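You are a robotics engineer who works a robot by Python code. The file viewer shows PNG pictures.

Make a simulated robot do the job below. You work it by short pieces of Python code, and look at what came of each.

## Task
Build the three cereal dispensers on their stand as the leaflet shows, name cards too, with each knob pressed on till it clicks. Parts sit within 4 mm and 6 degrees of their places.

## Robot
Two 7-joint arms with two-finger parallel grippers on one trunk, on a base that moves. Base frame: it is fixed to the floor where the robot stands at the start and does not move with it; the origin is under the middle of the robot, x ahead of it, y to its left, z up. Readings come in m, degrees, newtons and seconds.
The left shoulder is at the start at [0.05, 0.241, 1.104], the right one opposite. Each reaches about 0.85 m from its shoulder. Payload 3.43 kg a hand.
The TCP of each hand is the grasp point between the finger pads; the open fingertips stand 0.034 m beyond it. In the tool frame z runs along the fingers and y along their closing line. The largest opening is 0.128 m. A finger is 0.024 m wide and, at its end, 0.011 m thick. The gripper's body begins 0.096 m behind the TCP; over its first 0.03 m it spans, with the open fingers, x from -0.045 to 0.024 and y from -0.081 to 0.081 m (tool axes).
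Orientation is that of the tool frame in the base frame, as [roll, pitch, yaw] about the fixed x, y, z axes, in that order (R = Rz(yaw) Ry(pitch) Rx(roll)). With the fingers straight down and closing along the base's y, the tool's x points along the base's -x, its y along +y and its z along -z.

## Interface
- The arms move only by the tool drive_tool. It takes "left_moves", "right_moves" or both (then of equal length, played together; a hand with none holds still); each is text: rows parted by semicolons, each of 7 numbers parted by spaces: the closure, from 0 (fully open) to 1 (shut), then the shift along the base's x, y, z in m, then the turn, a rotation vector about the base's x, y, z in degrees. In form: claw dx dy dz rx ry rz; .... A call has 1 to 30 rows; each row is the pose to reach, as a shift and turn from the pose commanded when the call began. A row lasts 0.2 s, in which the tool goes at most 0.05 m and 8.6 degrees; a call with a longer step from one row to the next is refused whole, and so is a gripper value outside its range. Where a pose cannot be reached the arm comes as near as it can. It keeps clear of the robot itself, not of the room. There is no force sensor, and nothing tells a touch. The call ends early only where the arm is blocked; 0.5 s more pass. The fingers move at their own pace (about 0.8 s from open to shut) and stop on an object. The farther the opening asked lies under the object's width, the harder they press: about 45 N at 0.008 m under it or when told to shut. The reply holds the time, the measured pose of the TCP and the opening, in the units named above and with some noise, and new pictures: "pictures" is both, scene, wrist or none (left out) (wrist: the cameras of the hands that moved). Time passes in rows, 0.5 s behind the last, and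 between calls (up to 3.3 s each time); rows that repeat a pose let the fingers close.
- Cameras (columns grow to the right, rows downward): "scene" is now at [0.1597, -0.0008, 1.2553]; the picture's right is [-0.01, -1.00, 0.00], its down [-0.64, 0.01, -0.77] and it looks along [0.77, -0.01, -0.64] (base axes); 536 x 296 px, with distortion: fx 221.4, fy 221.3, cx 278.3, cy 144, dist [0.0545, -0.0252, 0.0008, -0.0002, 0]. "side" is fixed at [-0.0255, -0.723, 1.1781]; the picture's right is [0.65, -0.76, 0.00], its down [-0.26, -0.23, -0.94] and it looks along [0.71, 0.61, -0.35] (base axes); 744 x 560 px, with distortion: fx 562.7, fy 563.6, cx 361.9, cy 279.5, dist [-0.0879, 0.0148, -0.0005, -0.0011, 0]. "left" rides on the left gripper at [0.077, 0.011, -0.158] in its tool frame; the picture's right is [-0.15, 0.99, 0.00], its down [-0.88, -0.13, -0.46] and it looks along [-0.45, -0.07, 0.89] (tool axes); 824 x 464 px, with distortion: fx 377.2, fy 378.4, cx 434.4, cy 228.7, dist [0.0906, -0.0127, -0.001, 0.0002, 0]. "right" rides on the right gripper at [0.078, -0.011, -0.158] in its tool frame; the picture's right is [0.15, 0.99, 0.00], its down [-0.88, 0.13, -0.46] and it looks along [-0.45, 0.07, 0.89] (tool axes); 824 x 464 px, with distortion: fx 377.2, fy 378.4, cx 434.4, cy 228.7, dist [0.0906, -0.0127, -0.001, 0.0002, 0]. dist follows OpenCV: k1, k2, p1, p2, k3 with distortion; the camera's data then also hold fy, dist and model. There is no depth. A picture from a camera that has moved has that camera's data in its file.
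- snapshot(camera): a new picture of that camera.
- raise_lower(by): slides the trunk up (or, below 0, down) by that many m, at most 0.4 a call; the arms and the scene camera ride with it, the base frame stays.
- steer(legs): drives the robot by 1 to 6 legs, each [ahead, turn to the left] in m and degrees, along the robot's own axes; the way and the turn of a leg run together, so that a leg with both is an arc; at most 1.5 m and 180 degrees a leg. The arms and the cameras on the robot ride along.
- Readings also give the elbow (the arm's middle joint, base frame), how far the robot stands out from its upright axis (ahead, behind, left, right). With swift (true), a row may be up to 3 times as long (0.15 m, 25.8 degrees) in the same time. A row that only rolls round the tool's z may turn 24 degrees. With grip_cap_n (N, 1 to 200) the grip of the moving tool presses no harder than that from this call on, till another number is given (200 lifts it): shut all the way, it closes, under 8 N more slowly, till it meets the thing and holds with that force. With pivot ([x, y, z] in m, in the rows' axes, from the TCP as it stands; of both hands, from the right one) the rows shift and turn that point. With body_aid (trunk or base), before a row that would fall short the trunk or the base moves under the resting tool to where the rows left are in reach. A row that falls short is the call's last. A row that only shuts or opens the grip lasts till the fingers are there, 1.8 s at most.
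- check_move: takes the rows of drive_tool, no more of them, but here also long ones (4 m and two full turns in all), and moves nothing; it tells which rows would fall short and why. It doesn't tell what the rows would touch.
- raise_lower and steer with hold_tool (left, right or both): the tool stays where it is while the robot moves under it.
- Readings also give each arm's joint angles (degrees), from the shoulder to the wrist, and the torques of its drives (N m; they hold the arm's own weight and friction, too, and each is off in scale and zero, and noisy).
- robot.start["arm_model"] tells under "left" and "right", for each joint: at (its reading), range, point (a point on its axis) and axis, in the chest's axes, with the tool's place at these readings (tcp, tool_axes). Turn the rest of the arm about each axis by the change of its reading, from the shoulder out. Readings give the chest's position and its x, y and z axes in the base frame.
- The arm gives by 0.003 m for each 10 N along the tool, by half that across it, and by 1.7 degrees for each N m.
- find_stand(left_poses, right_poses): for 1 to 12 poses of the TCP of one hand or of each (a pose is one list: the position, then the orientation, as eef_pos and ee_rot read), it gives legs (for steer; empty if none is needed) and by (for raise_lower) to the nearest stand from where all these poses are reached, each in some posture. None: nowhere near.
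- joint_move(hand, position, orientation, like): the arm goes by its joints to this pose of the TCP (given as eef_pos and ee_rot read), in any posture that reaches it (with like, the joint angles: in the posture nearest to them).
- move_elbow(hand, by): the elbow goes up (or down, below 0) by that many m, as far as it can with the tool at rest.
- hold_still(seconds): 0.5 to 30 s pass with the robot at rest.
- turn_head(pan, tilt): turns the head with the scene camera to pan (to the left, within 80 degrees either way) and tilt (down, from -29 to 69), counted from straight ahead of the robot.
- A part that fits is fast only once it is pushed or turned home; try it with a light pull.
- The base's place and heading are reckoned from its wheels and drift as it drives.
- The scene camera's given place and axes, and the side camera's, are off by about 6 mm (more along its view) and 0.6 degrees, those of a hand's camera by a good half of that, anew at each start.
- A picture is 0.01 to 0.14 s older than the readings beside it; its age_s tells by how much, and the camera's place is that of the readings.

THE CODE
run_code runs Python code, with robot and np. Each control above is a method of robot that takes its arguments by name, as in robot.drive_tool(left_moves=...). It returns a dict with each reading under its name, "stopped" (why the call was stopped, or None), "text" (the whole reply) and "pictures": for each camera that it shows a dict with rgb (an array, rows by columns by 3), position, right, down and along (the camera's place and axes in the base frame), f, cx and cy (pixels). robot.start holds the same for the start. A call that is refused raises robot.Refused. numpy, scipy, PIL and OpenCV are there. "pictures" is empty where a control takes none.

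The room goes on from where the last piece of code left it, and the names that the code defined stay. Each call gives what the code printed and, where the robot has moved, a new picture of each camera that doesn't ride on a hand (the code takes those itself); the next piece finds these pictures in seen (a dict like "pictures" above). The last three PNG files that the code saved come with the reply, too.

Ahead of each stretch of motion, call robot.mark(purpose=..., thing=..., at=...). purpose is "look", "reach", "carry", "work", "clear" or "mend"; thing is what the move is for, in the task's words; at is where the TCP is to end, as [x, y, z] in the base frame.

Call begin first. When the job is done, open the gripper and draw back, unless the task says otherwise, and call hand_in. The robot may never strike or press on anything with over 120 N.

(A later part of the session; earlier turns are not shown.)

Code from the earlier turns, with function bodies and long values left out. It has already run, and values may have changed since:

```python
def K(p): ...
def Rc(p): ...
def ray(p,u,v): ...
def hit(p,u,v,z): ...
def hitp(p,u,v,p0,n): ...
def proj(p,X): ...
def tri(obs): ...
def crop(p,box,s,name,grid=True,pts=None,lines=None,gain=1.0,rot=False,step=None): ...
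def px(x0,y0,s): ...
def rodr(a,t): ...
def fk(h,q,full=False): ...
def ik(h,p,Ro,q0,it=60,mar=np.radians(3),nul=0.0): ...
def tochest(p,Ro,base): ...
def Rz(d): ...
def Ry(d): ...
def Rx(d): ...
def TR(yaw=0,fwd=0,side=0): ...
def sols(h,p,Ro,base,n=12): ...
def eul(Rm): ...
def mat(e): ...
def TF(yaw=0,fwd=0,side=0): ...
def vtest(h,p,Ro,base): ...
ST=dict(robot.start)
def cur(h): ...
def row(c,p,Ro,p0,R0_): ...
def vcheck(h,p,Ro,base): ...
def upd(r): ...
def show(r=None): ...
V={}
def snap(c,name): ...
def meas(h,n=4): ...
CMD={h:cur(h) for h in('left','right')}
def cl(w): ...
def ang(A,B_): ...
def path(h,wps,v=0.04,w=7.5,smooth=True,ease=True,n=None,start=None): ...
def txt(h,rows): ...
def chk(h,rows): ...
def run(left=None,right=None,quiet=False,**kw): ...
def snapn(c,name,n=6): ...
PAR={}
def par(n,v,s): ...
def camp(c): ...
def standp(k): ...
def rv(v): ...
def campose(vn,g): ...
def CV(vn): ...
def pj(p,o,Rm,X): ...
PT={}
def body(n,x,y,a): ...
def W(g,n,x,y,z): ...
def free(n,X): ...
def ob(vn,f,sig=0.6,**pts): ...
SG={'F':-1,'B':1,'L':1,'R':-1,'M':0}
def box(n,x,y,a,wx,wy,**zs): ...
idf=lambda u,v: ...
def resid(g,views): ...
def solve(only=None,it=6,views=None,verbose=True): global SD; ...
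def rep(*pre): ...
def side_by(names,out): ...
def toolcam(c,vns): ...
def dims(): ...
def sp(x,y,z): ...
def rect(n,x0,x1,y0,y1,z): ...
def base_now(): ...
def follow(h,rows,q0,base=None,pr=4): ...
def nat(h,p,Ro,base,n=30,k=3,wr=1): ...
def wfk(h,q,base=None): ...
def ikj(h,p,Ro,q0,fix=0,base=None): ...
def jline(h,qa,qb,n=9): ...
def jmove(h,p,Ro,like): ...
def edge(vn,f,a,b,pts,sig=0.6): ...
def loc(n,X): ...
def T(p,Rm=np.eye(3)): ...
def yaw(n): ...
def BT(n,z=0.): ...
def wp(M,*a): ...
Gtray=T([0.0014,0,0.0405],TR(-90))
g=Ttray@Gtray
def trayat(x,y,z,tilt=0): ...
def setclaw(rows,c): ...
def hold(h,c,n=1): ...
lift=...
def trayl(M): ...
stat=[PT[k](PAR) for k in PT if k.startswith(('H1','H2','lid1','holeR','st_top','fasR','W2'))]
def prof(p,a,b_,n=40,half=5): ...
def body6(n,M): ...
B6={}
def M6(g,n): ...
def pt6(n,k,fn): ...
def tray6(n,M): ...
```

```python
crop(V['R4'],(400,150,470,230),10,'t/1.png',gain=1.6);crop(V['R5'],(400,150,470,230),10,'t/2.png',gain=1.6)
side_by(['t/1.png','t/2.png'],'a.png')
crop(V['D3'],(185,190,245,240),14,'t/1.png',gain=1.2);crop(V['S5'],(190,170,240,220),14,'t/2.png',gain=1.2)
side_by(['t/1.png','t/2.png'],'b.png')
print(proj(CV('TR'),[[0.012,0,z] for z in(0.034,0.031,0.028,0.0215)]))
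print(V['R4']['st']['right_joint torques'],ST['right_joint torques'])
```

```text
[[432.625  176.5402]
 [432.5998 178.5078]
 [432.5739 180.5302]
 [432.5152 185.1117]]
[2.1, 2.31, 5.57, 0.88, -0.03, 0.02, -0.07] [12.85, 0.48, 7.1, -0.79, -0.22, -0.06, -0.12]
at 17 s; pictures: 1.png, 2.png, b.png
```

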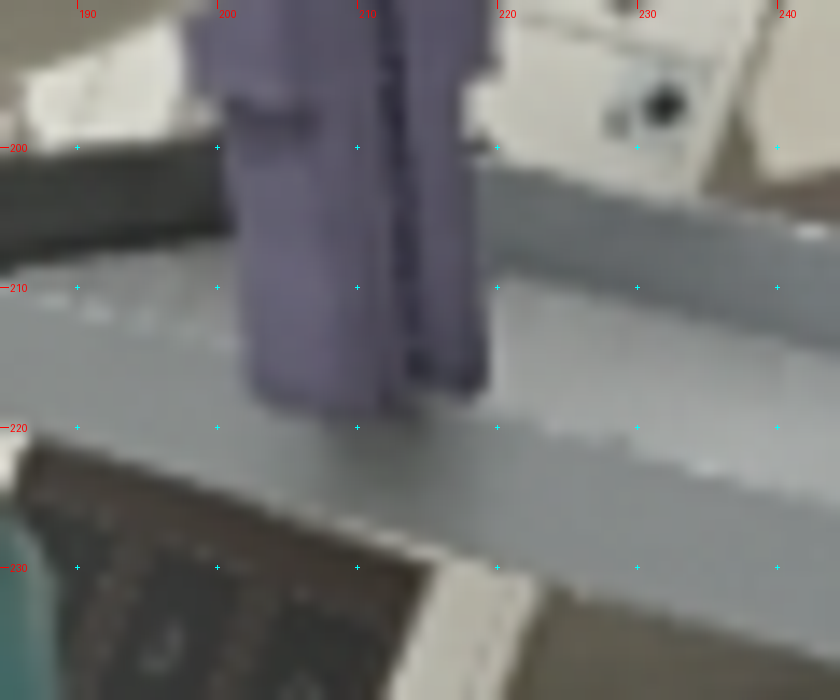

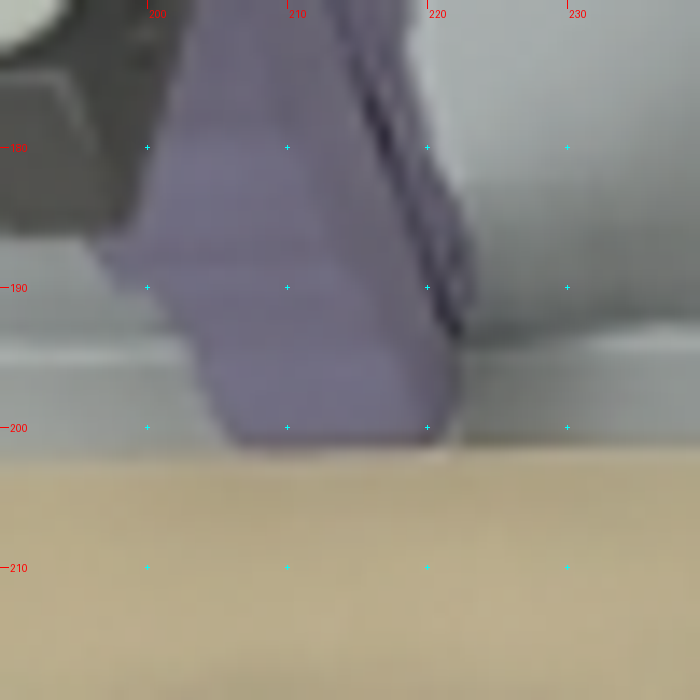

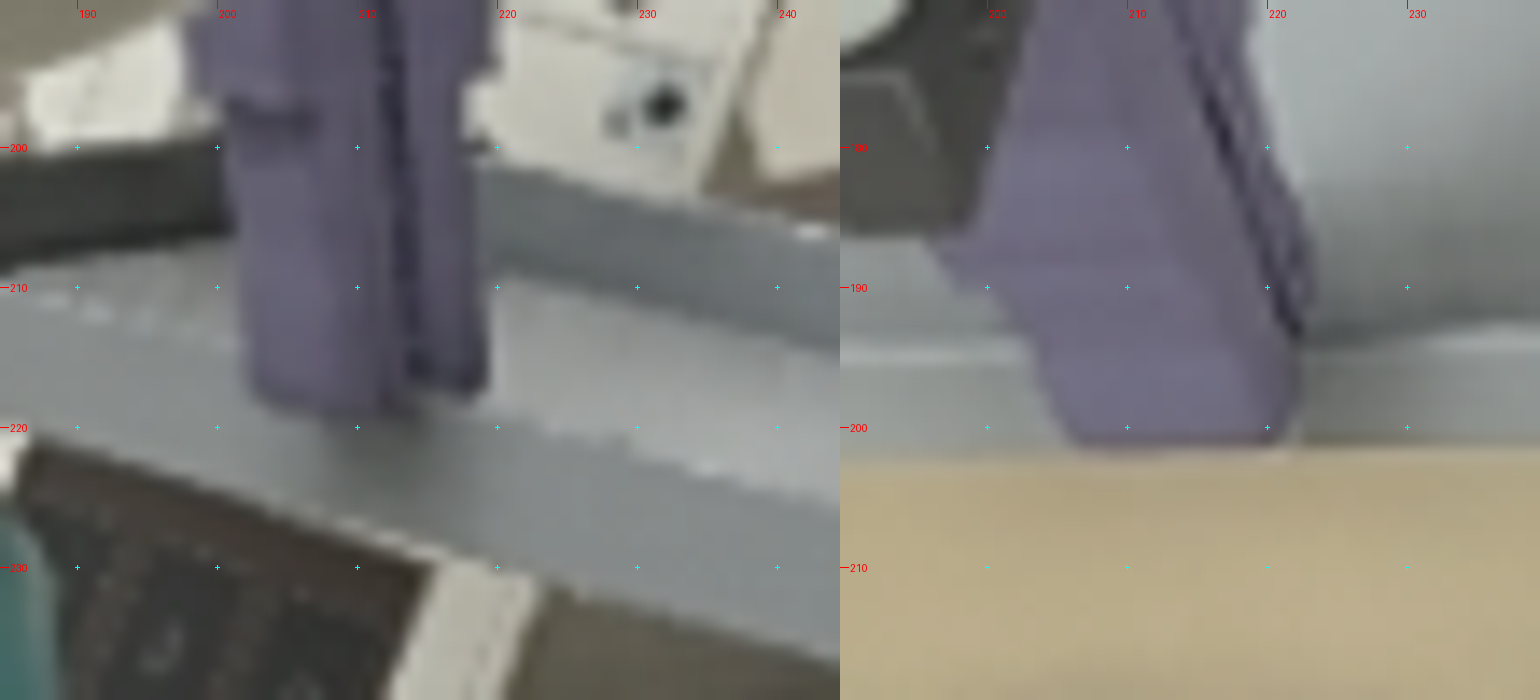

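```python
p0,R0c=CMD['right']
rows=[(1.,p0+np.array(d),R0c) for d in[(0.045,-0.008,0),(0.093,-0.017,0),(0.134,-0.025,-0.004),(0.149,-0.0265,-0.0135)]]
robot.mark(purpose='mend',thing='drip tray (slipping in the grip)',at=list(map(float,rows[-1][1])))
run(right=rows)
snapn('right','R6',3);snapn('scene','S6',4);snapn('side','D4',3)
crop(CV('S6'),(100,70,360,200),6,'a.png')
crop(CV('D4'),(200,160,420,280),7,'b.png')
crop(CV('R6'),(0,0,824,464),1.7,'c.png',grid=False)
```

```text
right at [0.7318 0.162  0.9318] err mm [-0.6  0.7 -0.2] deg [ 0.1  0.  -0.1] w 0.0026 q [94.8, 26.8, -84.1, 90.9, -85.6, 97.9, -1.0] t 18.2
at 18 s; pictures: scene, side, a.png, b.png, c.png
```

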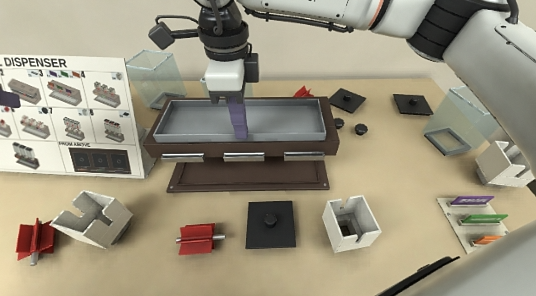

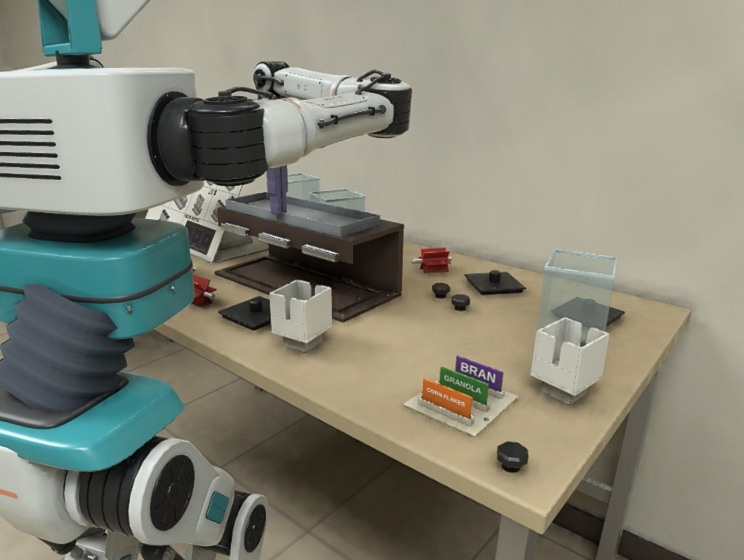

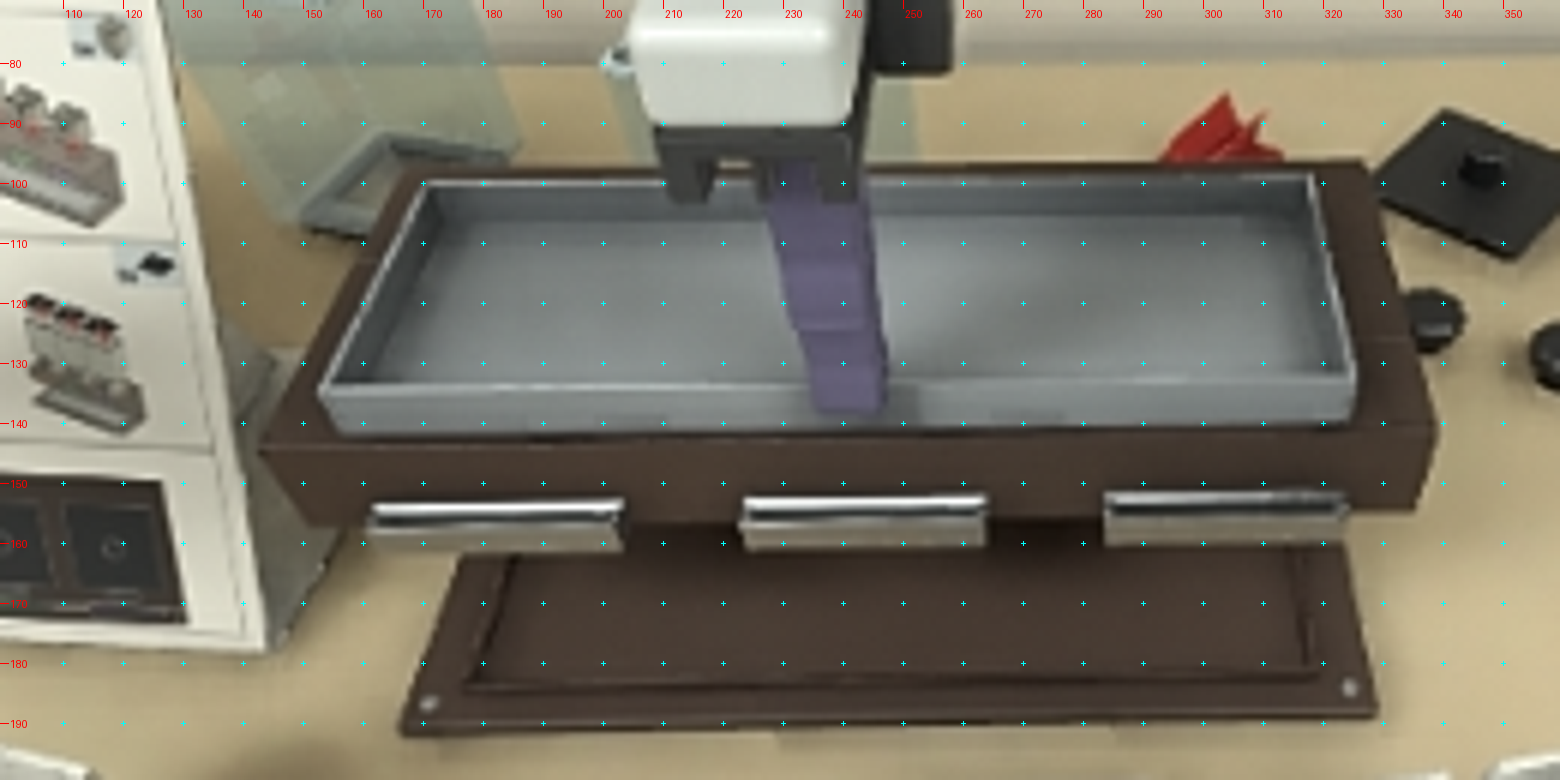

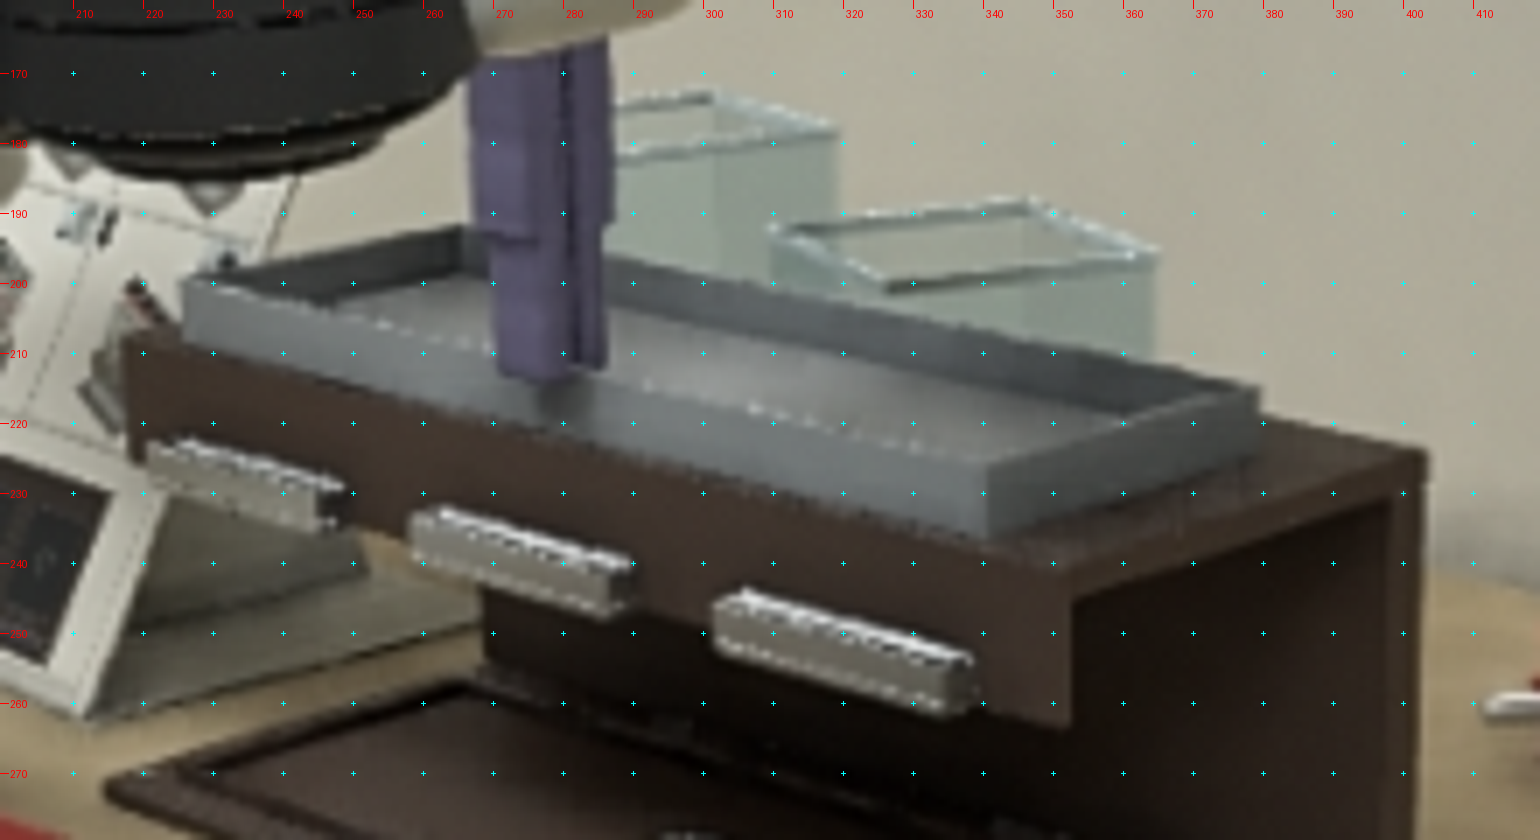

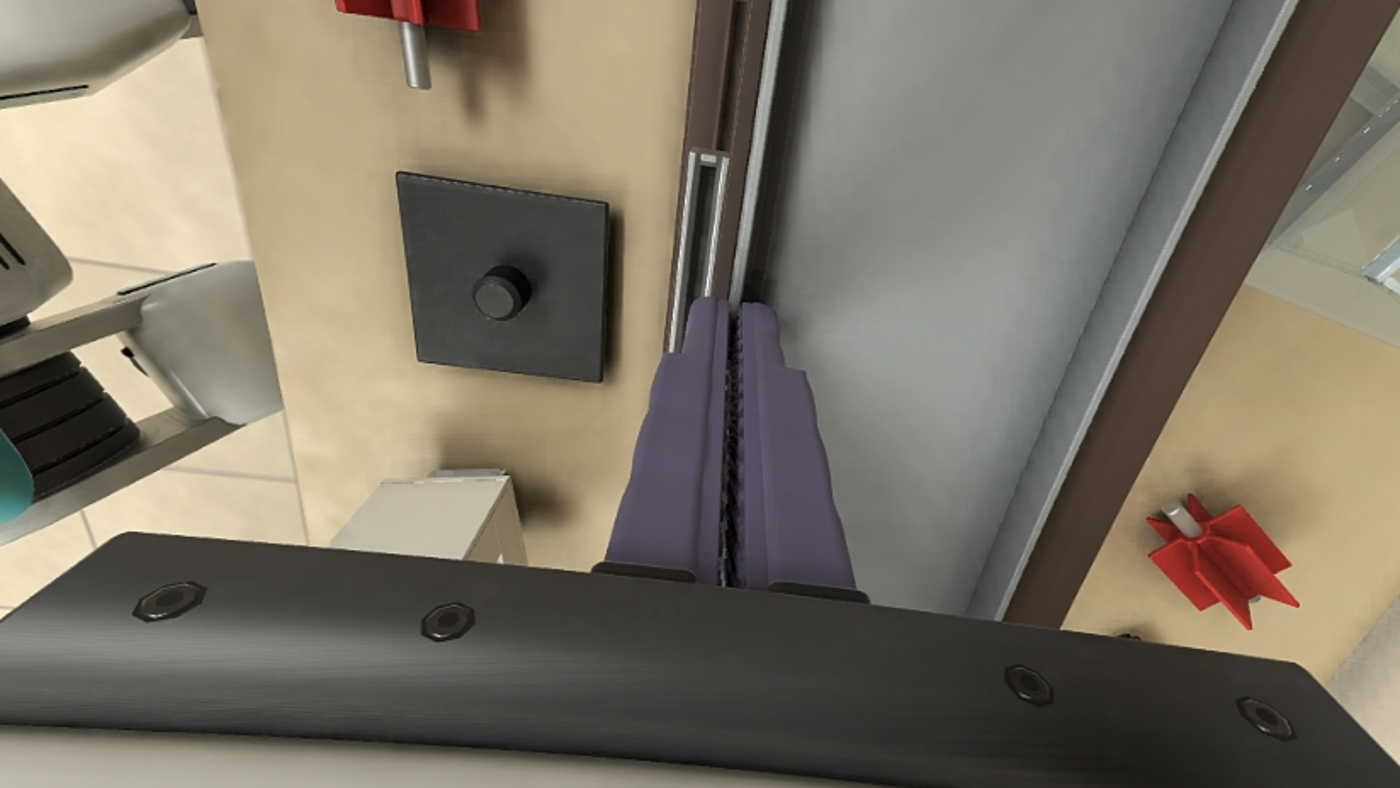

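```python
par('th',0.019,0.003)
def trayflat(n,x,y,zb):
    body(n,x,y,0.2)
    for A in 'FB':
        for b_ in 'LR':
            for suf,z in(('t',1),('b',0)):PT[f'{n}_{A}{b_}{suf}']=lambda g,A=A,b_=b_,z=z:W(g,n,SG[A]*g['tw'],SG[b_]*g['tl'],g[zb]+z*g['th'])
trayflat('tb',0.79,0.162,'zs')
for A in 'FB':
    for b_ in 'LR':
        for suf,z in(('t',1),('b',0)):pt6('ta',A+b_+suf,lambda g,A=A,b_=b_,z=z:((A=='B')*2*g['tw'],SG[b_]*g['tl'],z*g['th']))
ob('S6',px(100,70,6),0.5,tb_FLt=(319,392),tb_FLb=(342,437),tb_FRt=(1358,377),tb_FRb=(1352,420),tb_BRt=(1315,173),tb_BLt=(424,180),st_topBR=(1365,160),st_topFR=(1439,428),st_topFL=(256,449),fasR=(1417,511),fasL=(307,528),screwFL=(429,704),screwFR=(1350,688),cM_FBL=(745,549),cM_FBR=(986,546),cR_FBL=(1105,544),cL_FBR=(625,551))
ob('D4',px(200,160,7),tb_FLt=(183,278),tb_FLb=(184,340),tb_FRt=(990,465),tb_FRb=(989,538),tb_BRt=(1262,387),tb_BRb=(1260,456),tb_BLt=(460,224),st_topBR=(1428,451),fasR=(1072,728))
f=px(0,0,1.7)
edge('R6',f,'tb_BLt','tb_BRt',[(1296,3),(1003,620)]);edge('R6',f,'tb_FLt','tb_FRt',[(771,3),(731,290)],1.0)
edge('R6',f,'st_topBL','st_topBR',[(1399,3),(1061,627)])
ob('R6',f,lid1_FL=(397,171),lid1_BL=(609,202),lid1_BR=(603,382),lid1_FR=(417,361),lid1k=(497,297),W2_long=(420,88),H2_BLb=(511,476),H2_FLb=(383,480))
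solve();rep('ta','tb','st','right');dims()
crop(CV('R6'),(385,60,465,215),9,'a.png',gain=1.2,pts=[PT[k](PAR) for k in('cM_FTL','cM_BTL','cM_FBL')])
crop(CV('R6'),(660,275,780,385),9,'b.png',gain=1.2)
```

```text
scene0 rms 0.58 []
side0 rms 0.74 []
right0 rms 0.57 []
left0 rms 0.92 [('H3_FRt', [-2.8, 0.1])]
L1 rms 0.75 [('H1_BLt', [2.4, 0.3])]
R1 rms 0.69 []
S2 rms 0.65 []
TL rms 0.73 []
TR rms 0.72 []
R2 rms 0.72 []
S5 rms 0.77 []
D3 rms 0.54 []
R5 rms 0.49 []
S6 rms 0.53 []
D4 rms 0.76 []
R6 rms 0.69 []
ta .t0=-1.48(0.47) .r0=-0.41(0.15) .t1=1.70(0.64) .r1=3.88(0.35) .t2=-12.92(1.26) .r2=-0.19(0.14)
tb .x=790.36(0.47) .y=163.33(0.61) .a=0.45(0.12)
st .x=800.54(0.45) .y=162.15(0.36) .a=0.29(0.07)
right .t0=2.18(0.29) .r0=0.11(0.08) .t1=-1.58(0.40) .r1=-0.00(0.06) .t2=7.36(1.09) .r2=-0.13(0.06)
{'zs': 879.1, 'pitch': 135.2, 'hh': 25.3, 'xf': -75.1, 'xb': 89.5, 'hw': 210.0, 'zf': 834.7, 'sx': -87.8, 'sxb': 70.0, 'sy': 198.2, 'sz': 729.7, 'bx': -98.0, 'by': 209.3, 'bz': 726.1, 'rx': -82.0, 'ry': 185.3, 'rz': 734.1, 'cx0': -88.7, 'cx1': -76.6, 'cl': 45.0, 'cz1': 848.5, 'cz0': 834.3, 'lw': 53.4, 'lz': 730.7, 'lk': 751.6, 'Hw': 37.6, 'Hd': 37.8, 'Hz': 823.5, 'Hb': 749.2, 'tl': 179.5, 'tw': 59.8, 'tz': 738.5, 'pw': 52.9, 'pz': 887.4, 'cw': 40.0, 'cz': 764.1, 'cp': 45.0, 'fx': 11.7, 'fy': 64.6, 'fz': 33.8, 'th': 22.0}
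at 18 s; pictures: a.png, b.png
```

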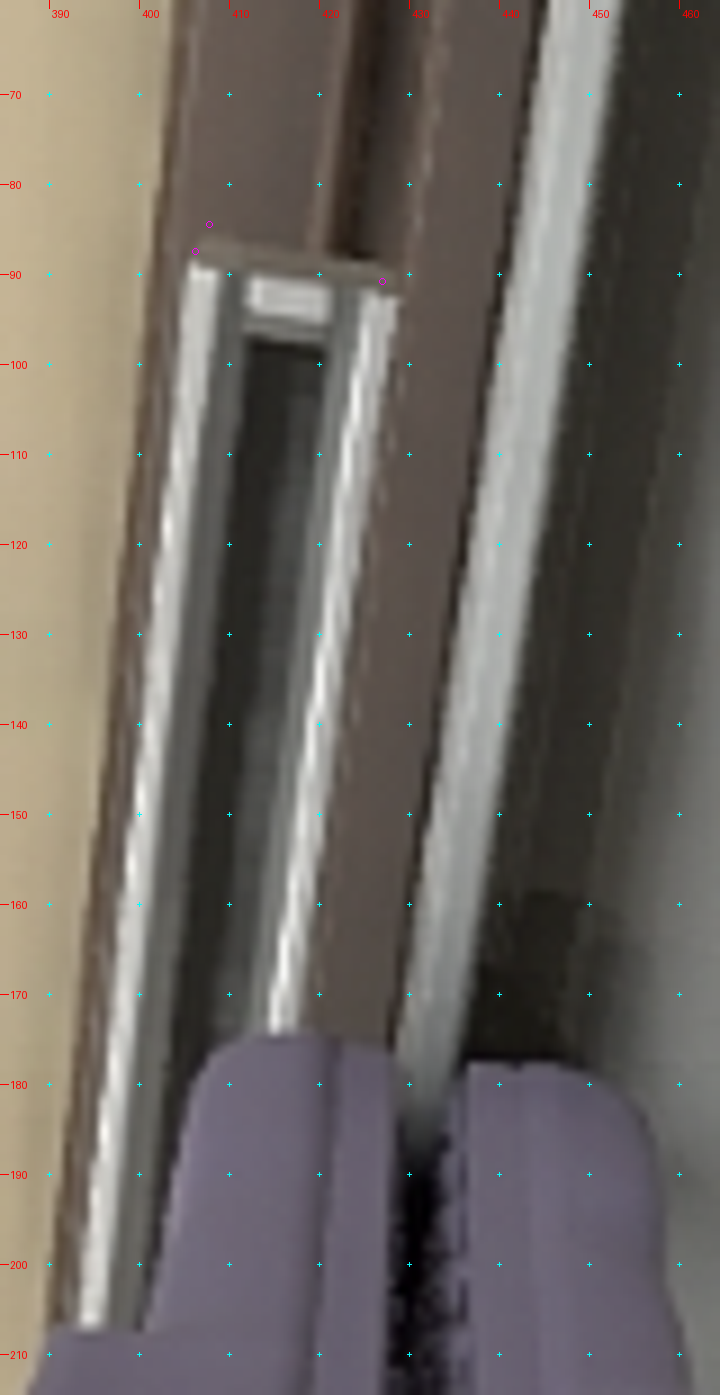

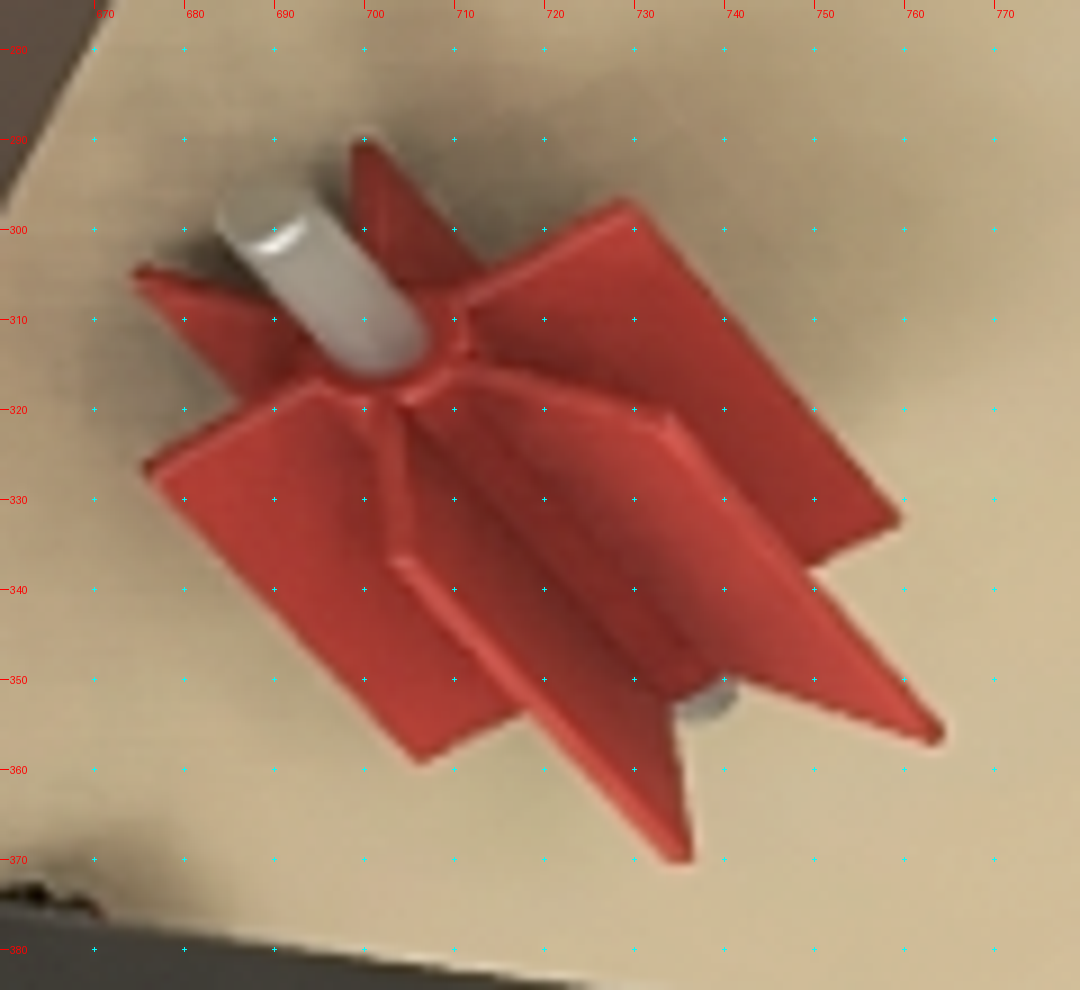

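```python
Ttray=BT('tb',PAR['zs'])@T([-PAR['tw'],0,0])
Gtray=T([0.0016,0,0.039],TR(-90))
g=Ttray@Gtray;print(g[:3,3],CMD['right'][0])
c=cl(0.016)
run(right=hold('right',c))
run(right=path('right',[wp(g,c,0.008)]))
run(right=hold('right',1.,3))
snapn('right','R7',3);snapn('side','D5',3)
run(right=path('right',[(g[:3,3]+[0,0,0.016],None,1,0.008)]))
snapn('right','R8',3);snapn('side','D6',3)
def trayl(M,G=None): 
    O=M@np.linalg.inv(Gtray if G is None else G);return [[(O@[x,y,z,1])[:3] for x,y in[(0,-.1795),(.1196,-.1795),(.1196,.1795),(0,.1795),(0,-.1795)]] for z in(0,0.022)]
crop(CV('D6'),(200,160,420,280),7,'a.png',lines=trayl(T(*CMD['right'])),grid=False)
crop(CV('R8'),(0,0,824,464),1.7,'b.png',lines=trayl(T(*CMD['right'])),grid=False)
print(prof(V['R7'],(775,18),(615,325),200,12),prof(V['R8'],(775,18),(615,325),200,12))
```

```text
[0.7322 0.1629 0.9181] [0.7324 0.1613 0.932 ]
right at [0.7334 0.1612 0.9309] err mm [ 1.  -0.1 -1.1] deg [ 0. -0. -0.] w 0.0167 q [94.7, 26.9, -84.2, 90.9, -85.6, 97.8, -1.0] t 18.9
right at [0.7335 0.1627 0.9186] err mm [ 1.3 -0.2  0.5] deg [ 0.1 -0.1  0.2] w 0.0167 q [93.4, 26.7, -84.9, 91.2, -86.8, 96.5, -1.3] t 19.8
right at [0.7337 0.1627 0.9187] err mm [ 1.5 -0.2  0.6] deg [ 0.  -0.1 -0. ] w 0.0022 q [93.5, 26.7, -84.9, 91.1, -86.8, 96.6, -1.0] t 20.9
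right at [0.7324 0.164  0.9334] err mm [ 0.2  1.1 -0.7] deg [-0.   0.2  0.2] w 0.0022 q [94.8, 26.4, -83.9, 90.5, -85.4, 98.1, -1.4] t 22.0
-6.300797562373168 -5.733694048457813
at 22 s; pictures: scene, side, D6.png, a.png, b.png
```

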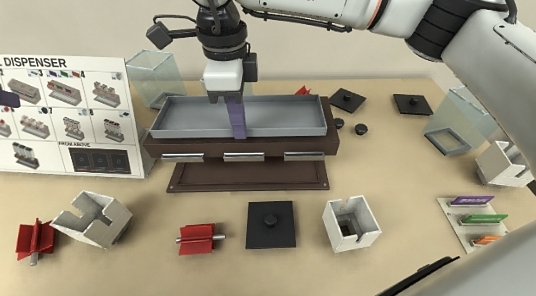

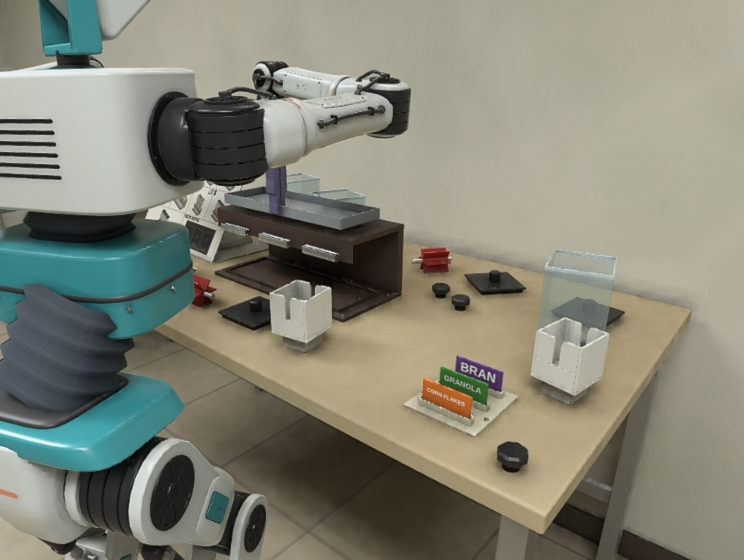

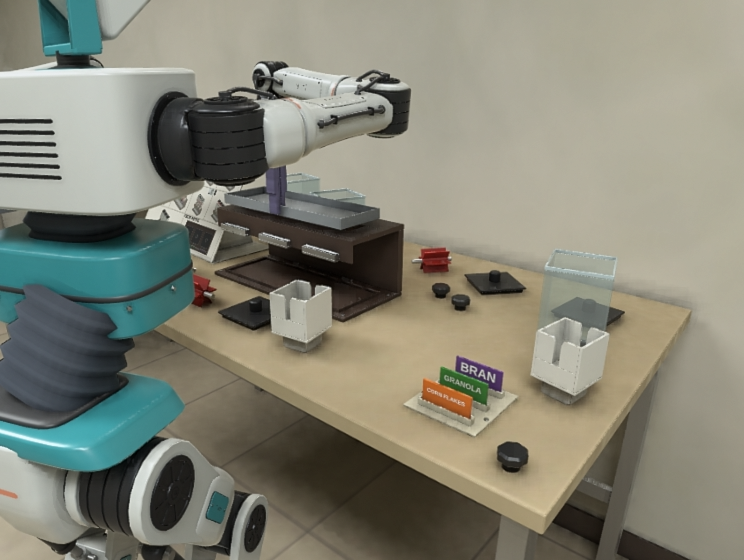

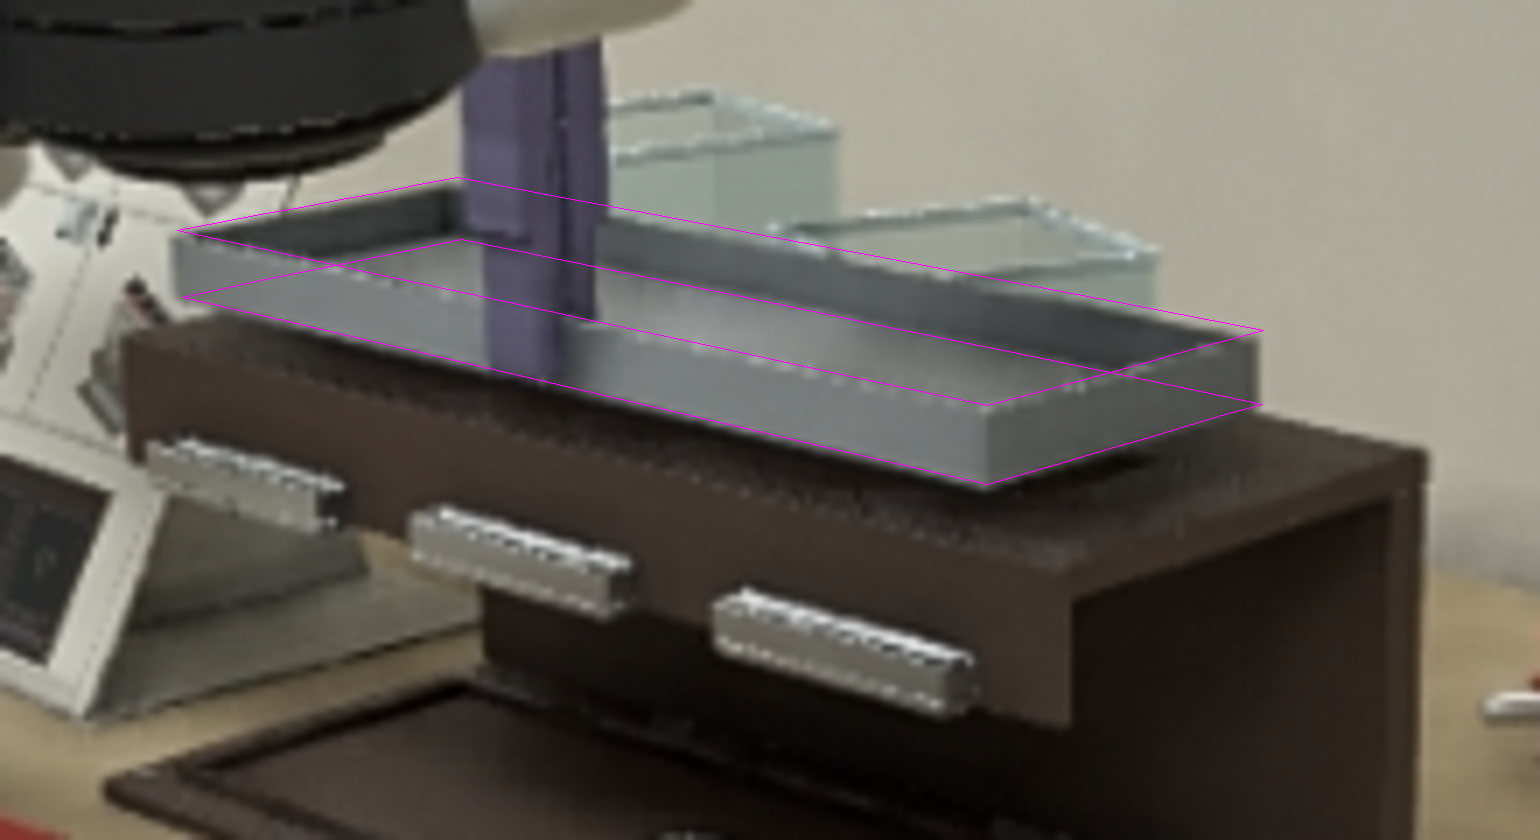

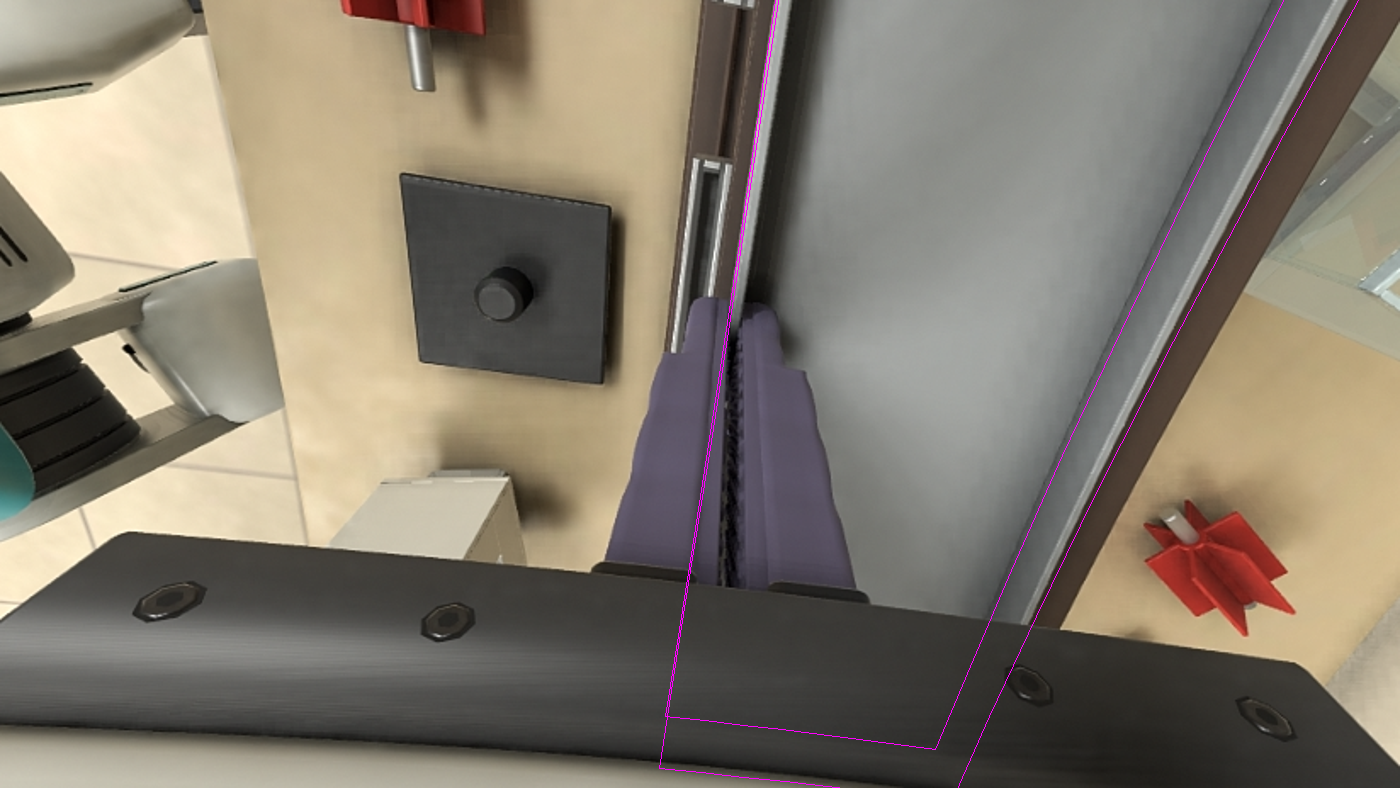

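```python
def farwall(vn):
    p=V[vn];g_=p['rgb'].astype(float);out=[]
    for v in(20,100,180,260,330):
        u0=int(790-(v-2)*0.505);seg=g_[v-1:v+2,u0-25:u0+25].mean(0);b=seg[:,2]
        d=np.diff(b);k=d.argmin();w=-np.minimum(d[k-2:k+3],0);out.append(u0-25+k+.5+(np.arange(-2,3)*w).sum()/w.sum())
    return np.round(out,1)
print(farwall('R7'),farwall('R8'))
r=upd(robot.hold_still(seconds=0.5));snapn('right','R9',3);print(r['clock'],r['right_grip_width'],farwall('R9'))
```

```text
[783.  739.5 696.9 656.3 622. ] [781.6 738.6 696.4 655.8 622. ]
22.5 0.0022 [781.4 738.5 696.5 655.8 622. ]
at 23 s; pictures: scene, side, R9.png
```

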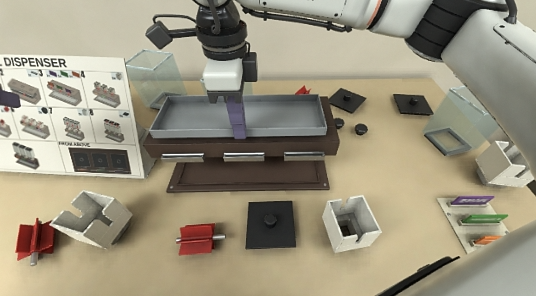

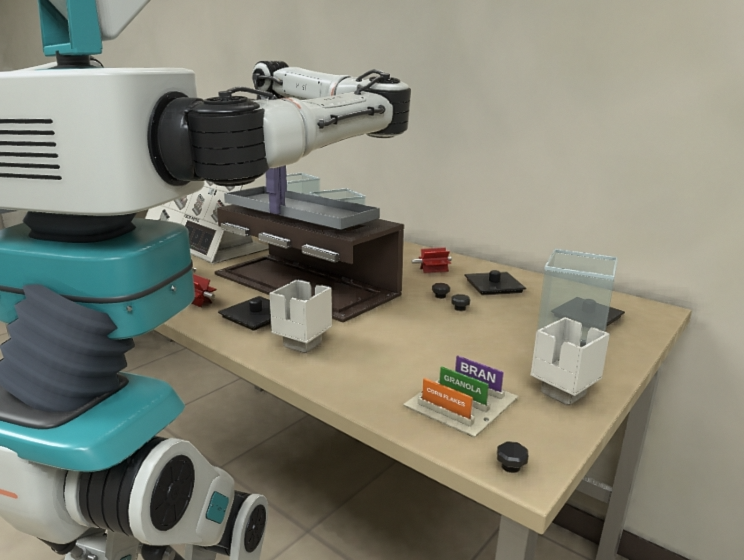

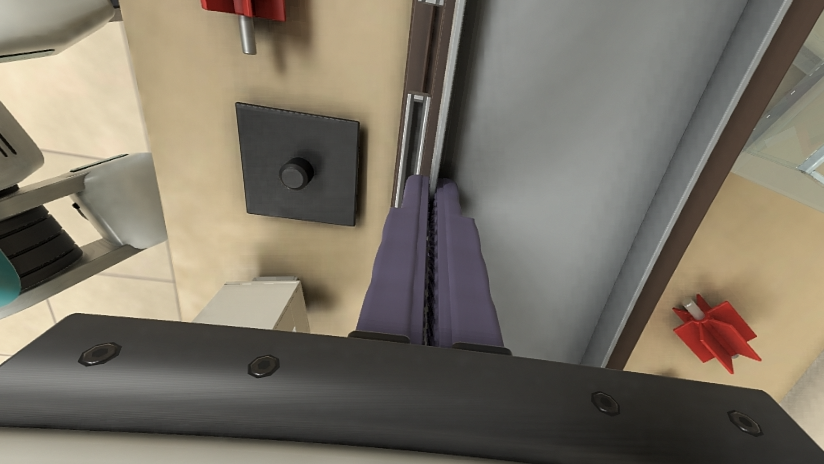

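```python
robot.mark(purpose='carry',thing='drip tray',at=list(map(float,trayat(-0.1265,0,0.7315,9)[:3,3])))
rows=path('right',[wp(trayat(-0.205,0.022,0.897),1,0.033),wp(trayat(-0.2195,0.027,0.87),1,0.028),wp(trayat(-0.2195,0.027,0.815),1,0.028),wp(trayat(-0.205,0.027,0.797),1,0.025),wp(trayat(-0.17,0.024,0.79,0),1,0.025),wp(trayat(-0.148,0.01,0.778,3),1,0.022),wp(trayat(-0.1275,0.0,0.742,9),1,0.018)])
print(len(rows),chk('right',rows))
Ti=np.linalg.inv(BT('st'))
for c,p,Ro in rows:
    O=Ti@T(p,Ro)@np.linalg.inv(Gtray);print(O[:3,3].round(3),'far top',(O@[.1196,0,.022,1])[[0,2]].round(3),'rail',(Ti@T(p,Ro)@[0,.066,-.096,1])[[0,2]].round(3))
```

```text
15 every row is in reach
[-0.094  0.004  0.896] far top [0.026 0.918] rail [-0.026  1.031]
[-0.132  0.009  0.896] far top [-0.012  0.918] rail [-0.064  1.031]
[-0.163  0.014  0.897] far top [-0.044  0.919] rail [-0.096  1.032]
[-0.188  0.018  0.897] far top [-0.069  0.919] rail [-0.121  1.032]
[-0.207  0.023  0.896] far top [-0.087  0.918] rail [-0.139  1.031]
[-0.219  0.027  0.872] far top [-0.1    0.894] rail [-0.152  1.007]
[-0.22   0.027  0.845] far top [-0.1    0.867] rail [-0.152  0.98 ]
[-0.22   0.027  0.819] far top [-0.1    0.841] rail [-0.152  0.954]
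[-0.208  0.027  0.799] far top [-0.088  0.821] rail [-0.14   0.934]
[-0.186  0.026  0.793] far top [-0.066  0.815] rail [-0.118  0.928]
[-0.164  0.022  0.788] far top [-0.045  0.811] rail [-0.098  0.924]
[-0.148  0.01   0.778] far top [-0.03   0.806] rail [-0.088  0.916]
[-0.137  0.004  0.766] far top [-0.02   0.799] rail [-0.083  0.906]
[-0.129  0.     0.75 ] far top [-0.014  0.788] rail [-0.081  0.893]
[-0.127 -0.     0.742] far top [-0.013  0.782] rail [-0.082  0.886]
at 23 s; pictures: scene, side
```

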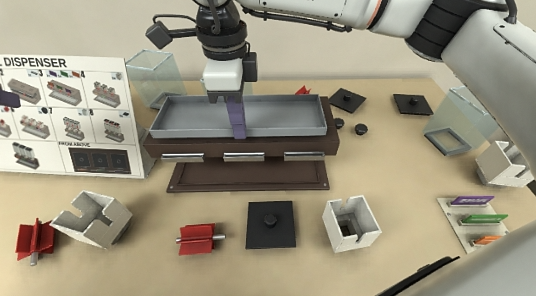

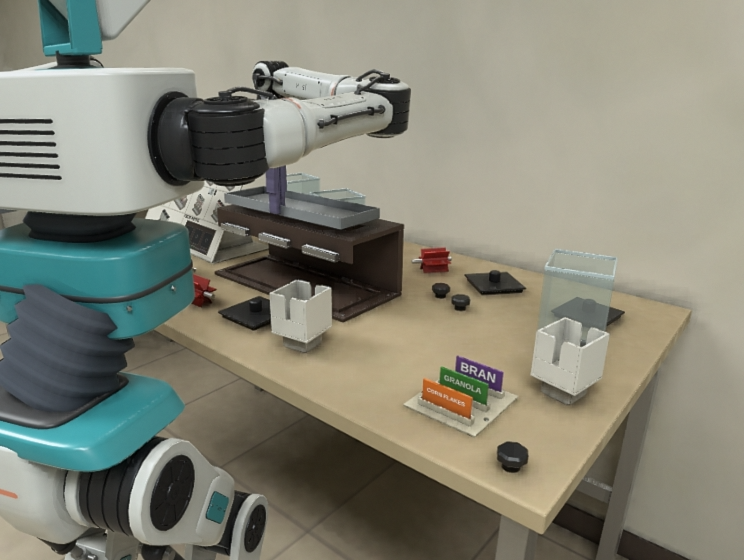

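```python
rows=path('right',[wp(trayat(-0.205,0.022,0.897),1,0.033),wp(trayat(-0.221,0.027,0.872),1,0.028),wp(trayat(-0.223,0.027,0.804),1,0.026),wp(trayat(-0.205,0.027,0.791),1,0.02),wp(trayat(-0.17,0.024,0.788,0),1,0.025),wp(trayat(-0.149,0.01,0.778,3),1,0.022),wp(trayat(-0.128,0.0,0.742,9),1,0.018)])
print(len(rows),chk('right',rows))
run(right=rows)
snapn('right','R10',3);snapn('scene','S7',5);snapn('side','D7',4)
print(farwall('R10'))
rimr=[rect('st',-0.082,0.048,-0.1853,0.1853,0.7341)]
crop(CV('S7'),(150,140,345,215),8,'a.png',lines=trayl(T(*CMD['right']))+rimr,grid=False,gain=1.2)
crop(CV('D7'),(200,220,420,340),7,'b.png',lines=trayl(T(*CMD['right']))+rimr,grid=False,gain=1.2)
crop(CV('R10'),(0,0,824,464),1.7,'c.png',grid=False)
```

```text
15 every row is in reach
right at [0.6681 0.1605 0.7808] err mm [ 0.1 -1.   0. ] deg [-0.  -0.  -0.1] w 0.0022 q [83.5, 24.6, -99.5, 107.6, -108.1, 83.2, 19.7] t 26.0
Traceback (most recent call last):
  File "code40", line 6, in <module>
    print(farwall('R10'))
          ~~~~~~~^^^^^^^
  File "code38", line 6, in farwall
    d=np.diff(b);k=d.argmin();w=-np.minimum(d[k-2:k+3],0);out.append(u0-25+k+.5+(np.arange(-2,3)*w).sum()/w.sum())
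                                                                                 ~~~~~~~~~~~~~~~^~
ValueError: operands could not be broadcast together with shapes (5,) (0,)
at 26 s; pictures: scene, side, R10.png, S7.png, D7.png
```

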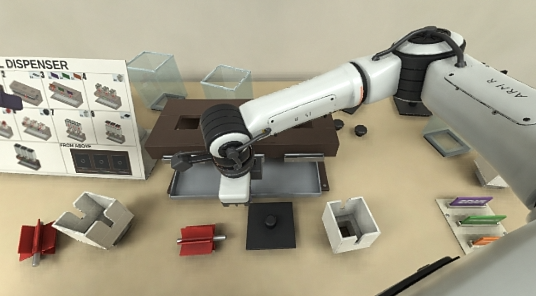

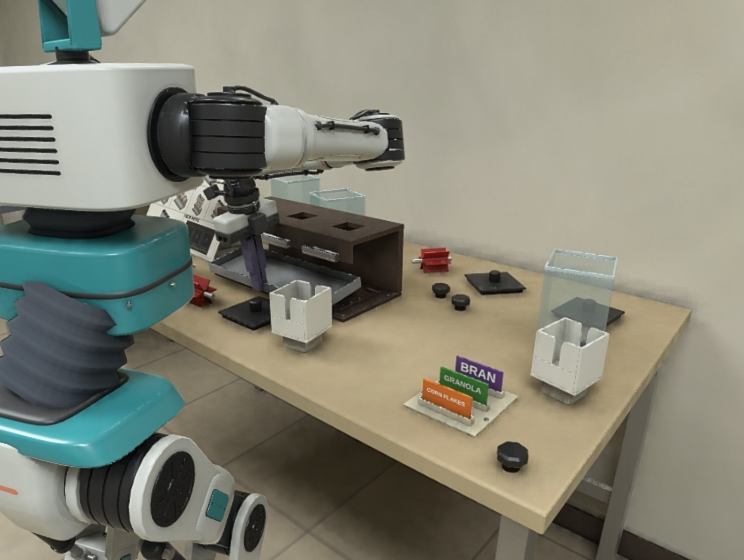

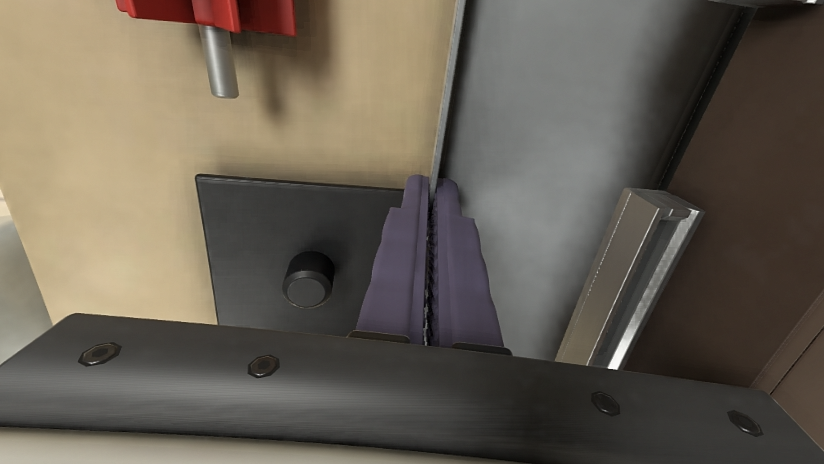

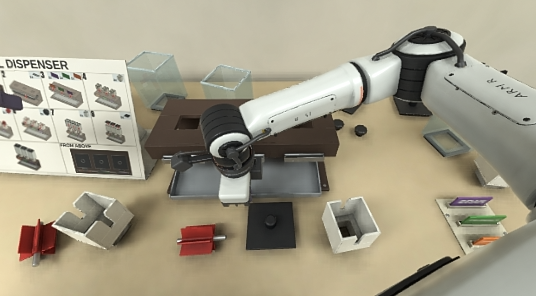

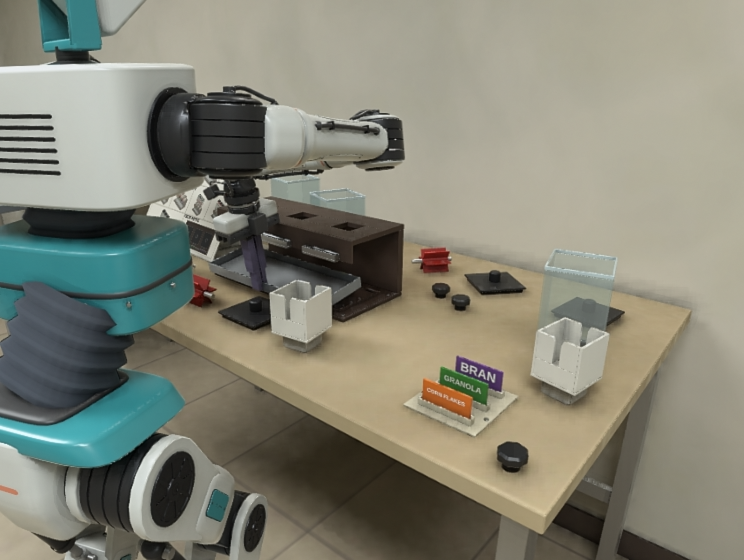

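```python
rimr=[rect('st',-0.082,0.048,-0.1853,0.1853,0.7341)]
crop(CV('S7'),(135,135,345,215),7.5,'a.png',gain=1.2,pts=np.concatenate(trayl(T(*CMD['right']))+rimr+[[PT[k](PAR) for k in('screwFR','baseR','fasR','fasL','st_topFL','lid1_BR','cR_FBR','cL_FBL')]]))
crop(CV('D7'),(200,220,420,340),7,'b.png',lines=trayl(T(*CMD['right'])),grid=False,gain=1.2)
crop(CV('R10'),(170,0,824,400),2.3,'c.png',gain=1.3,pts=[PT[k](PAR) for k in PT if k.startswith(('cM','lid1','W2'))])
```

```text
at 26 s; pictures: a.png, b.png, c.png
```

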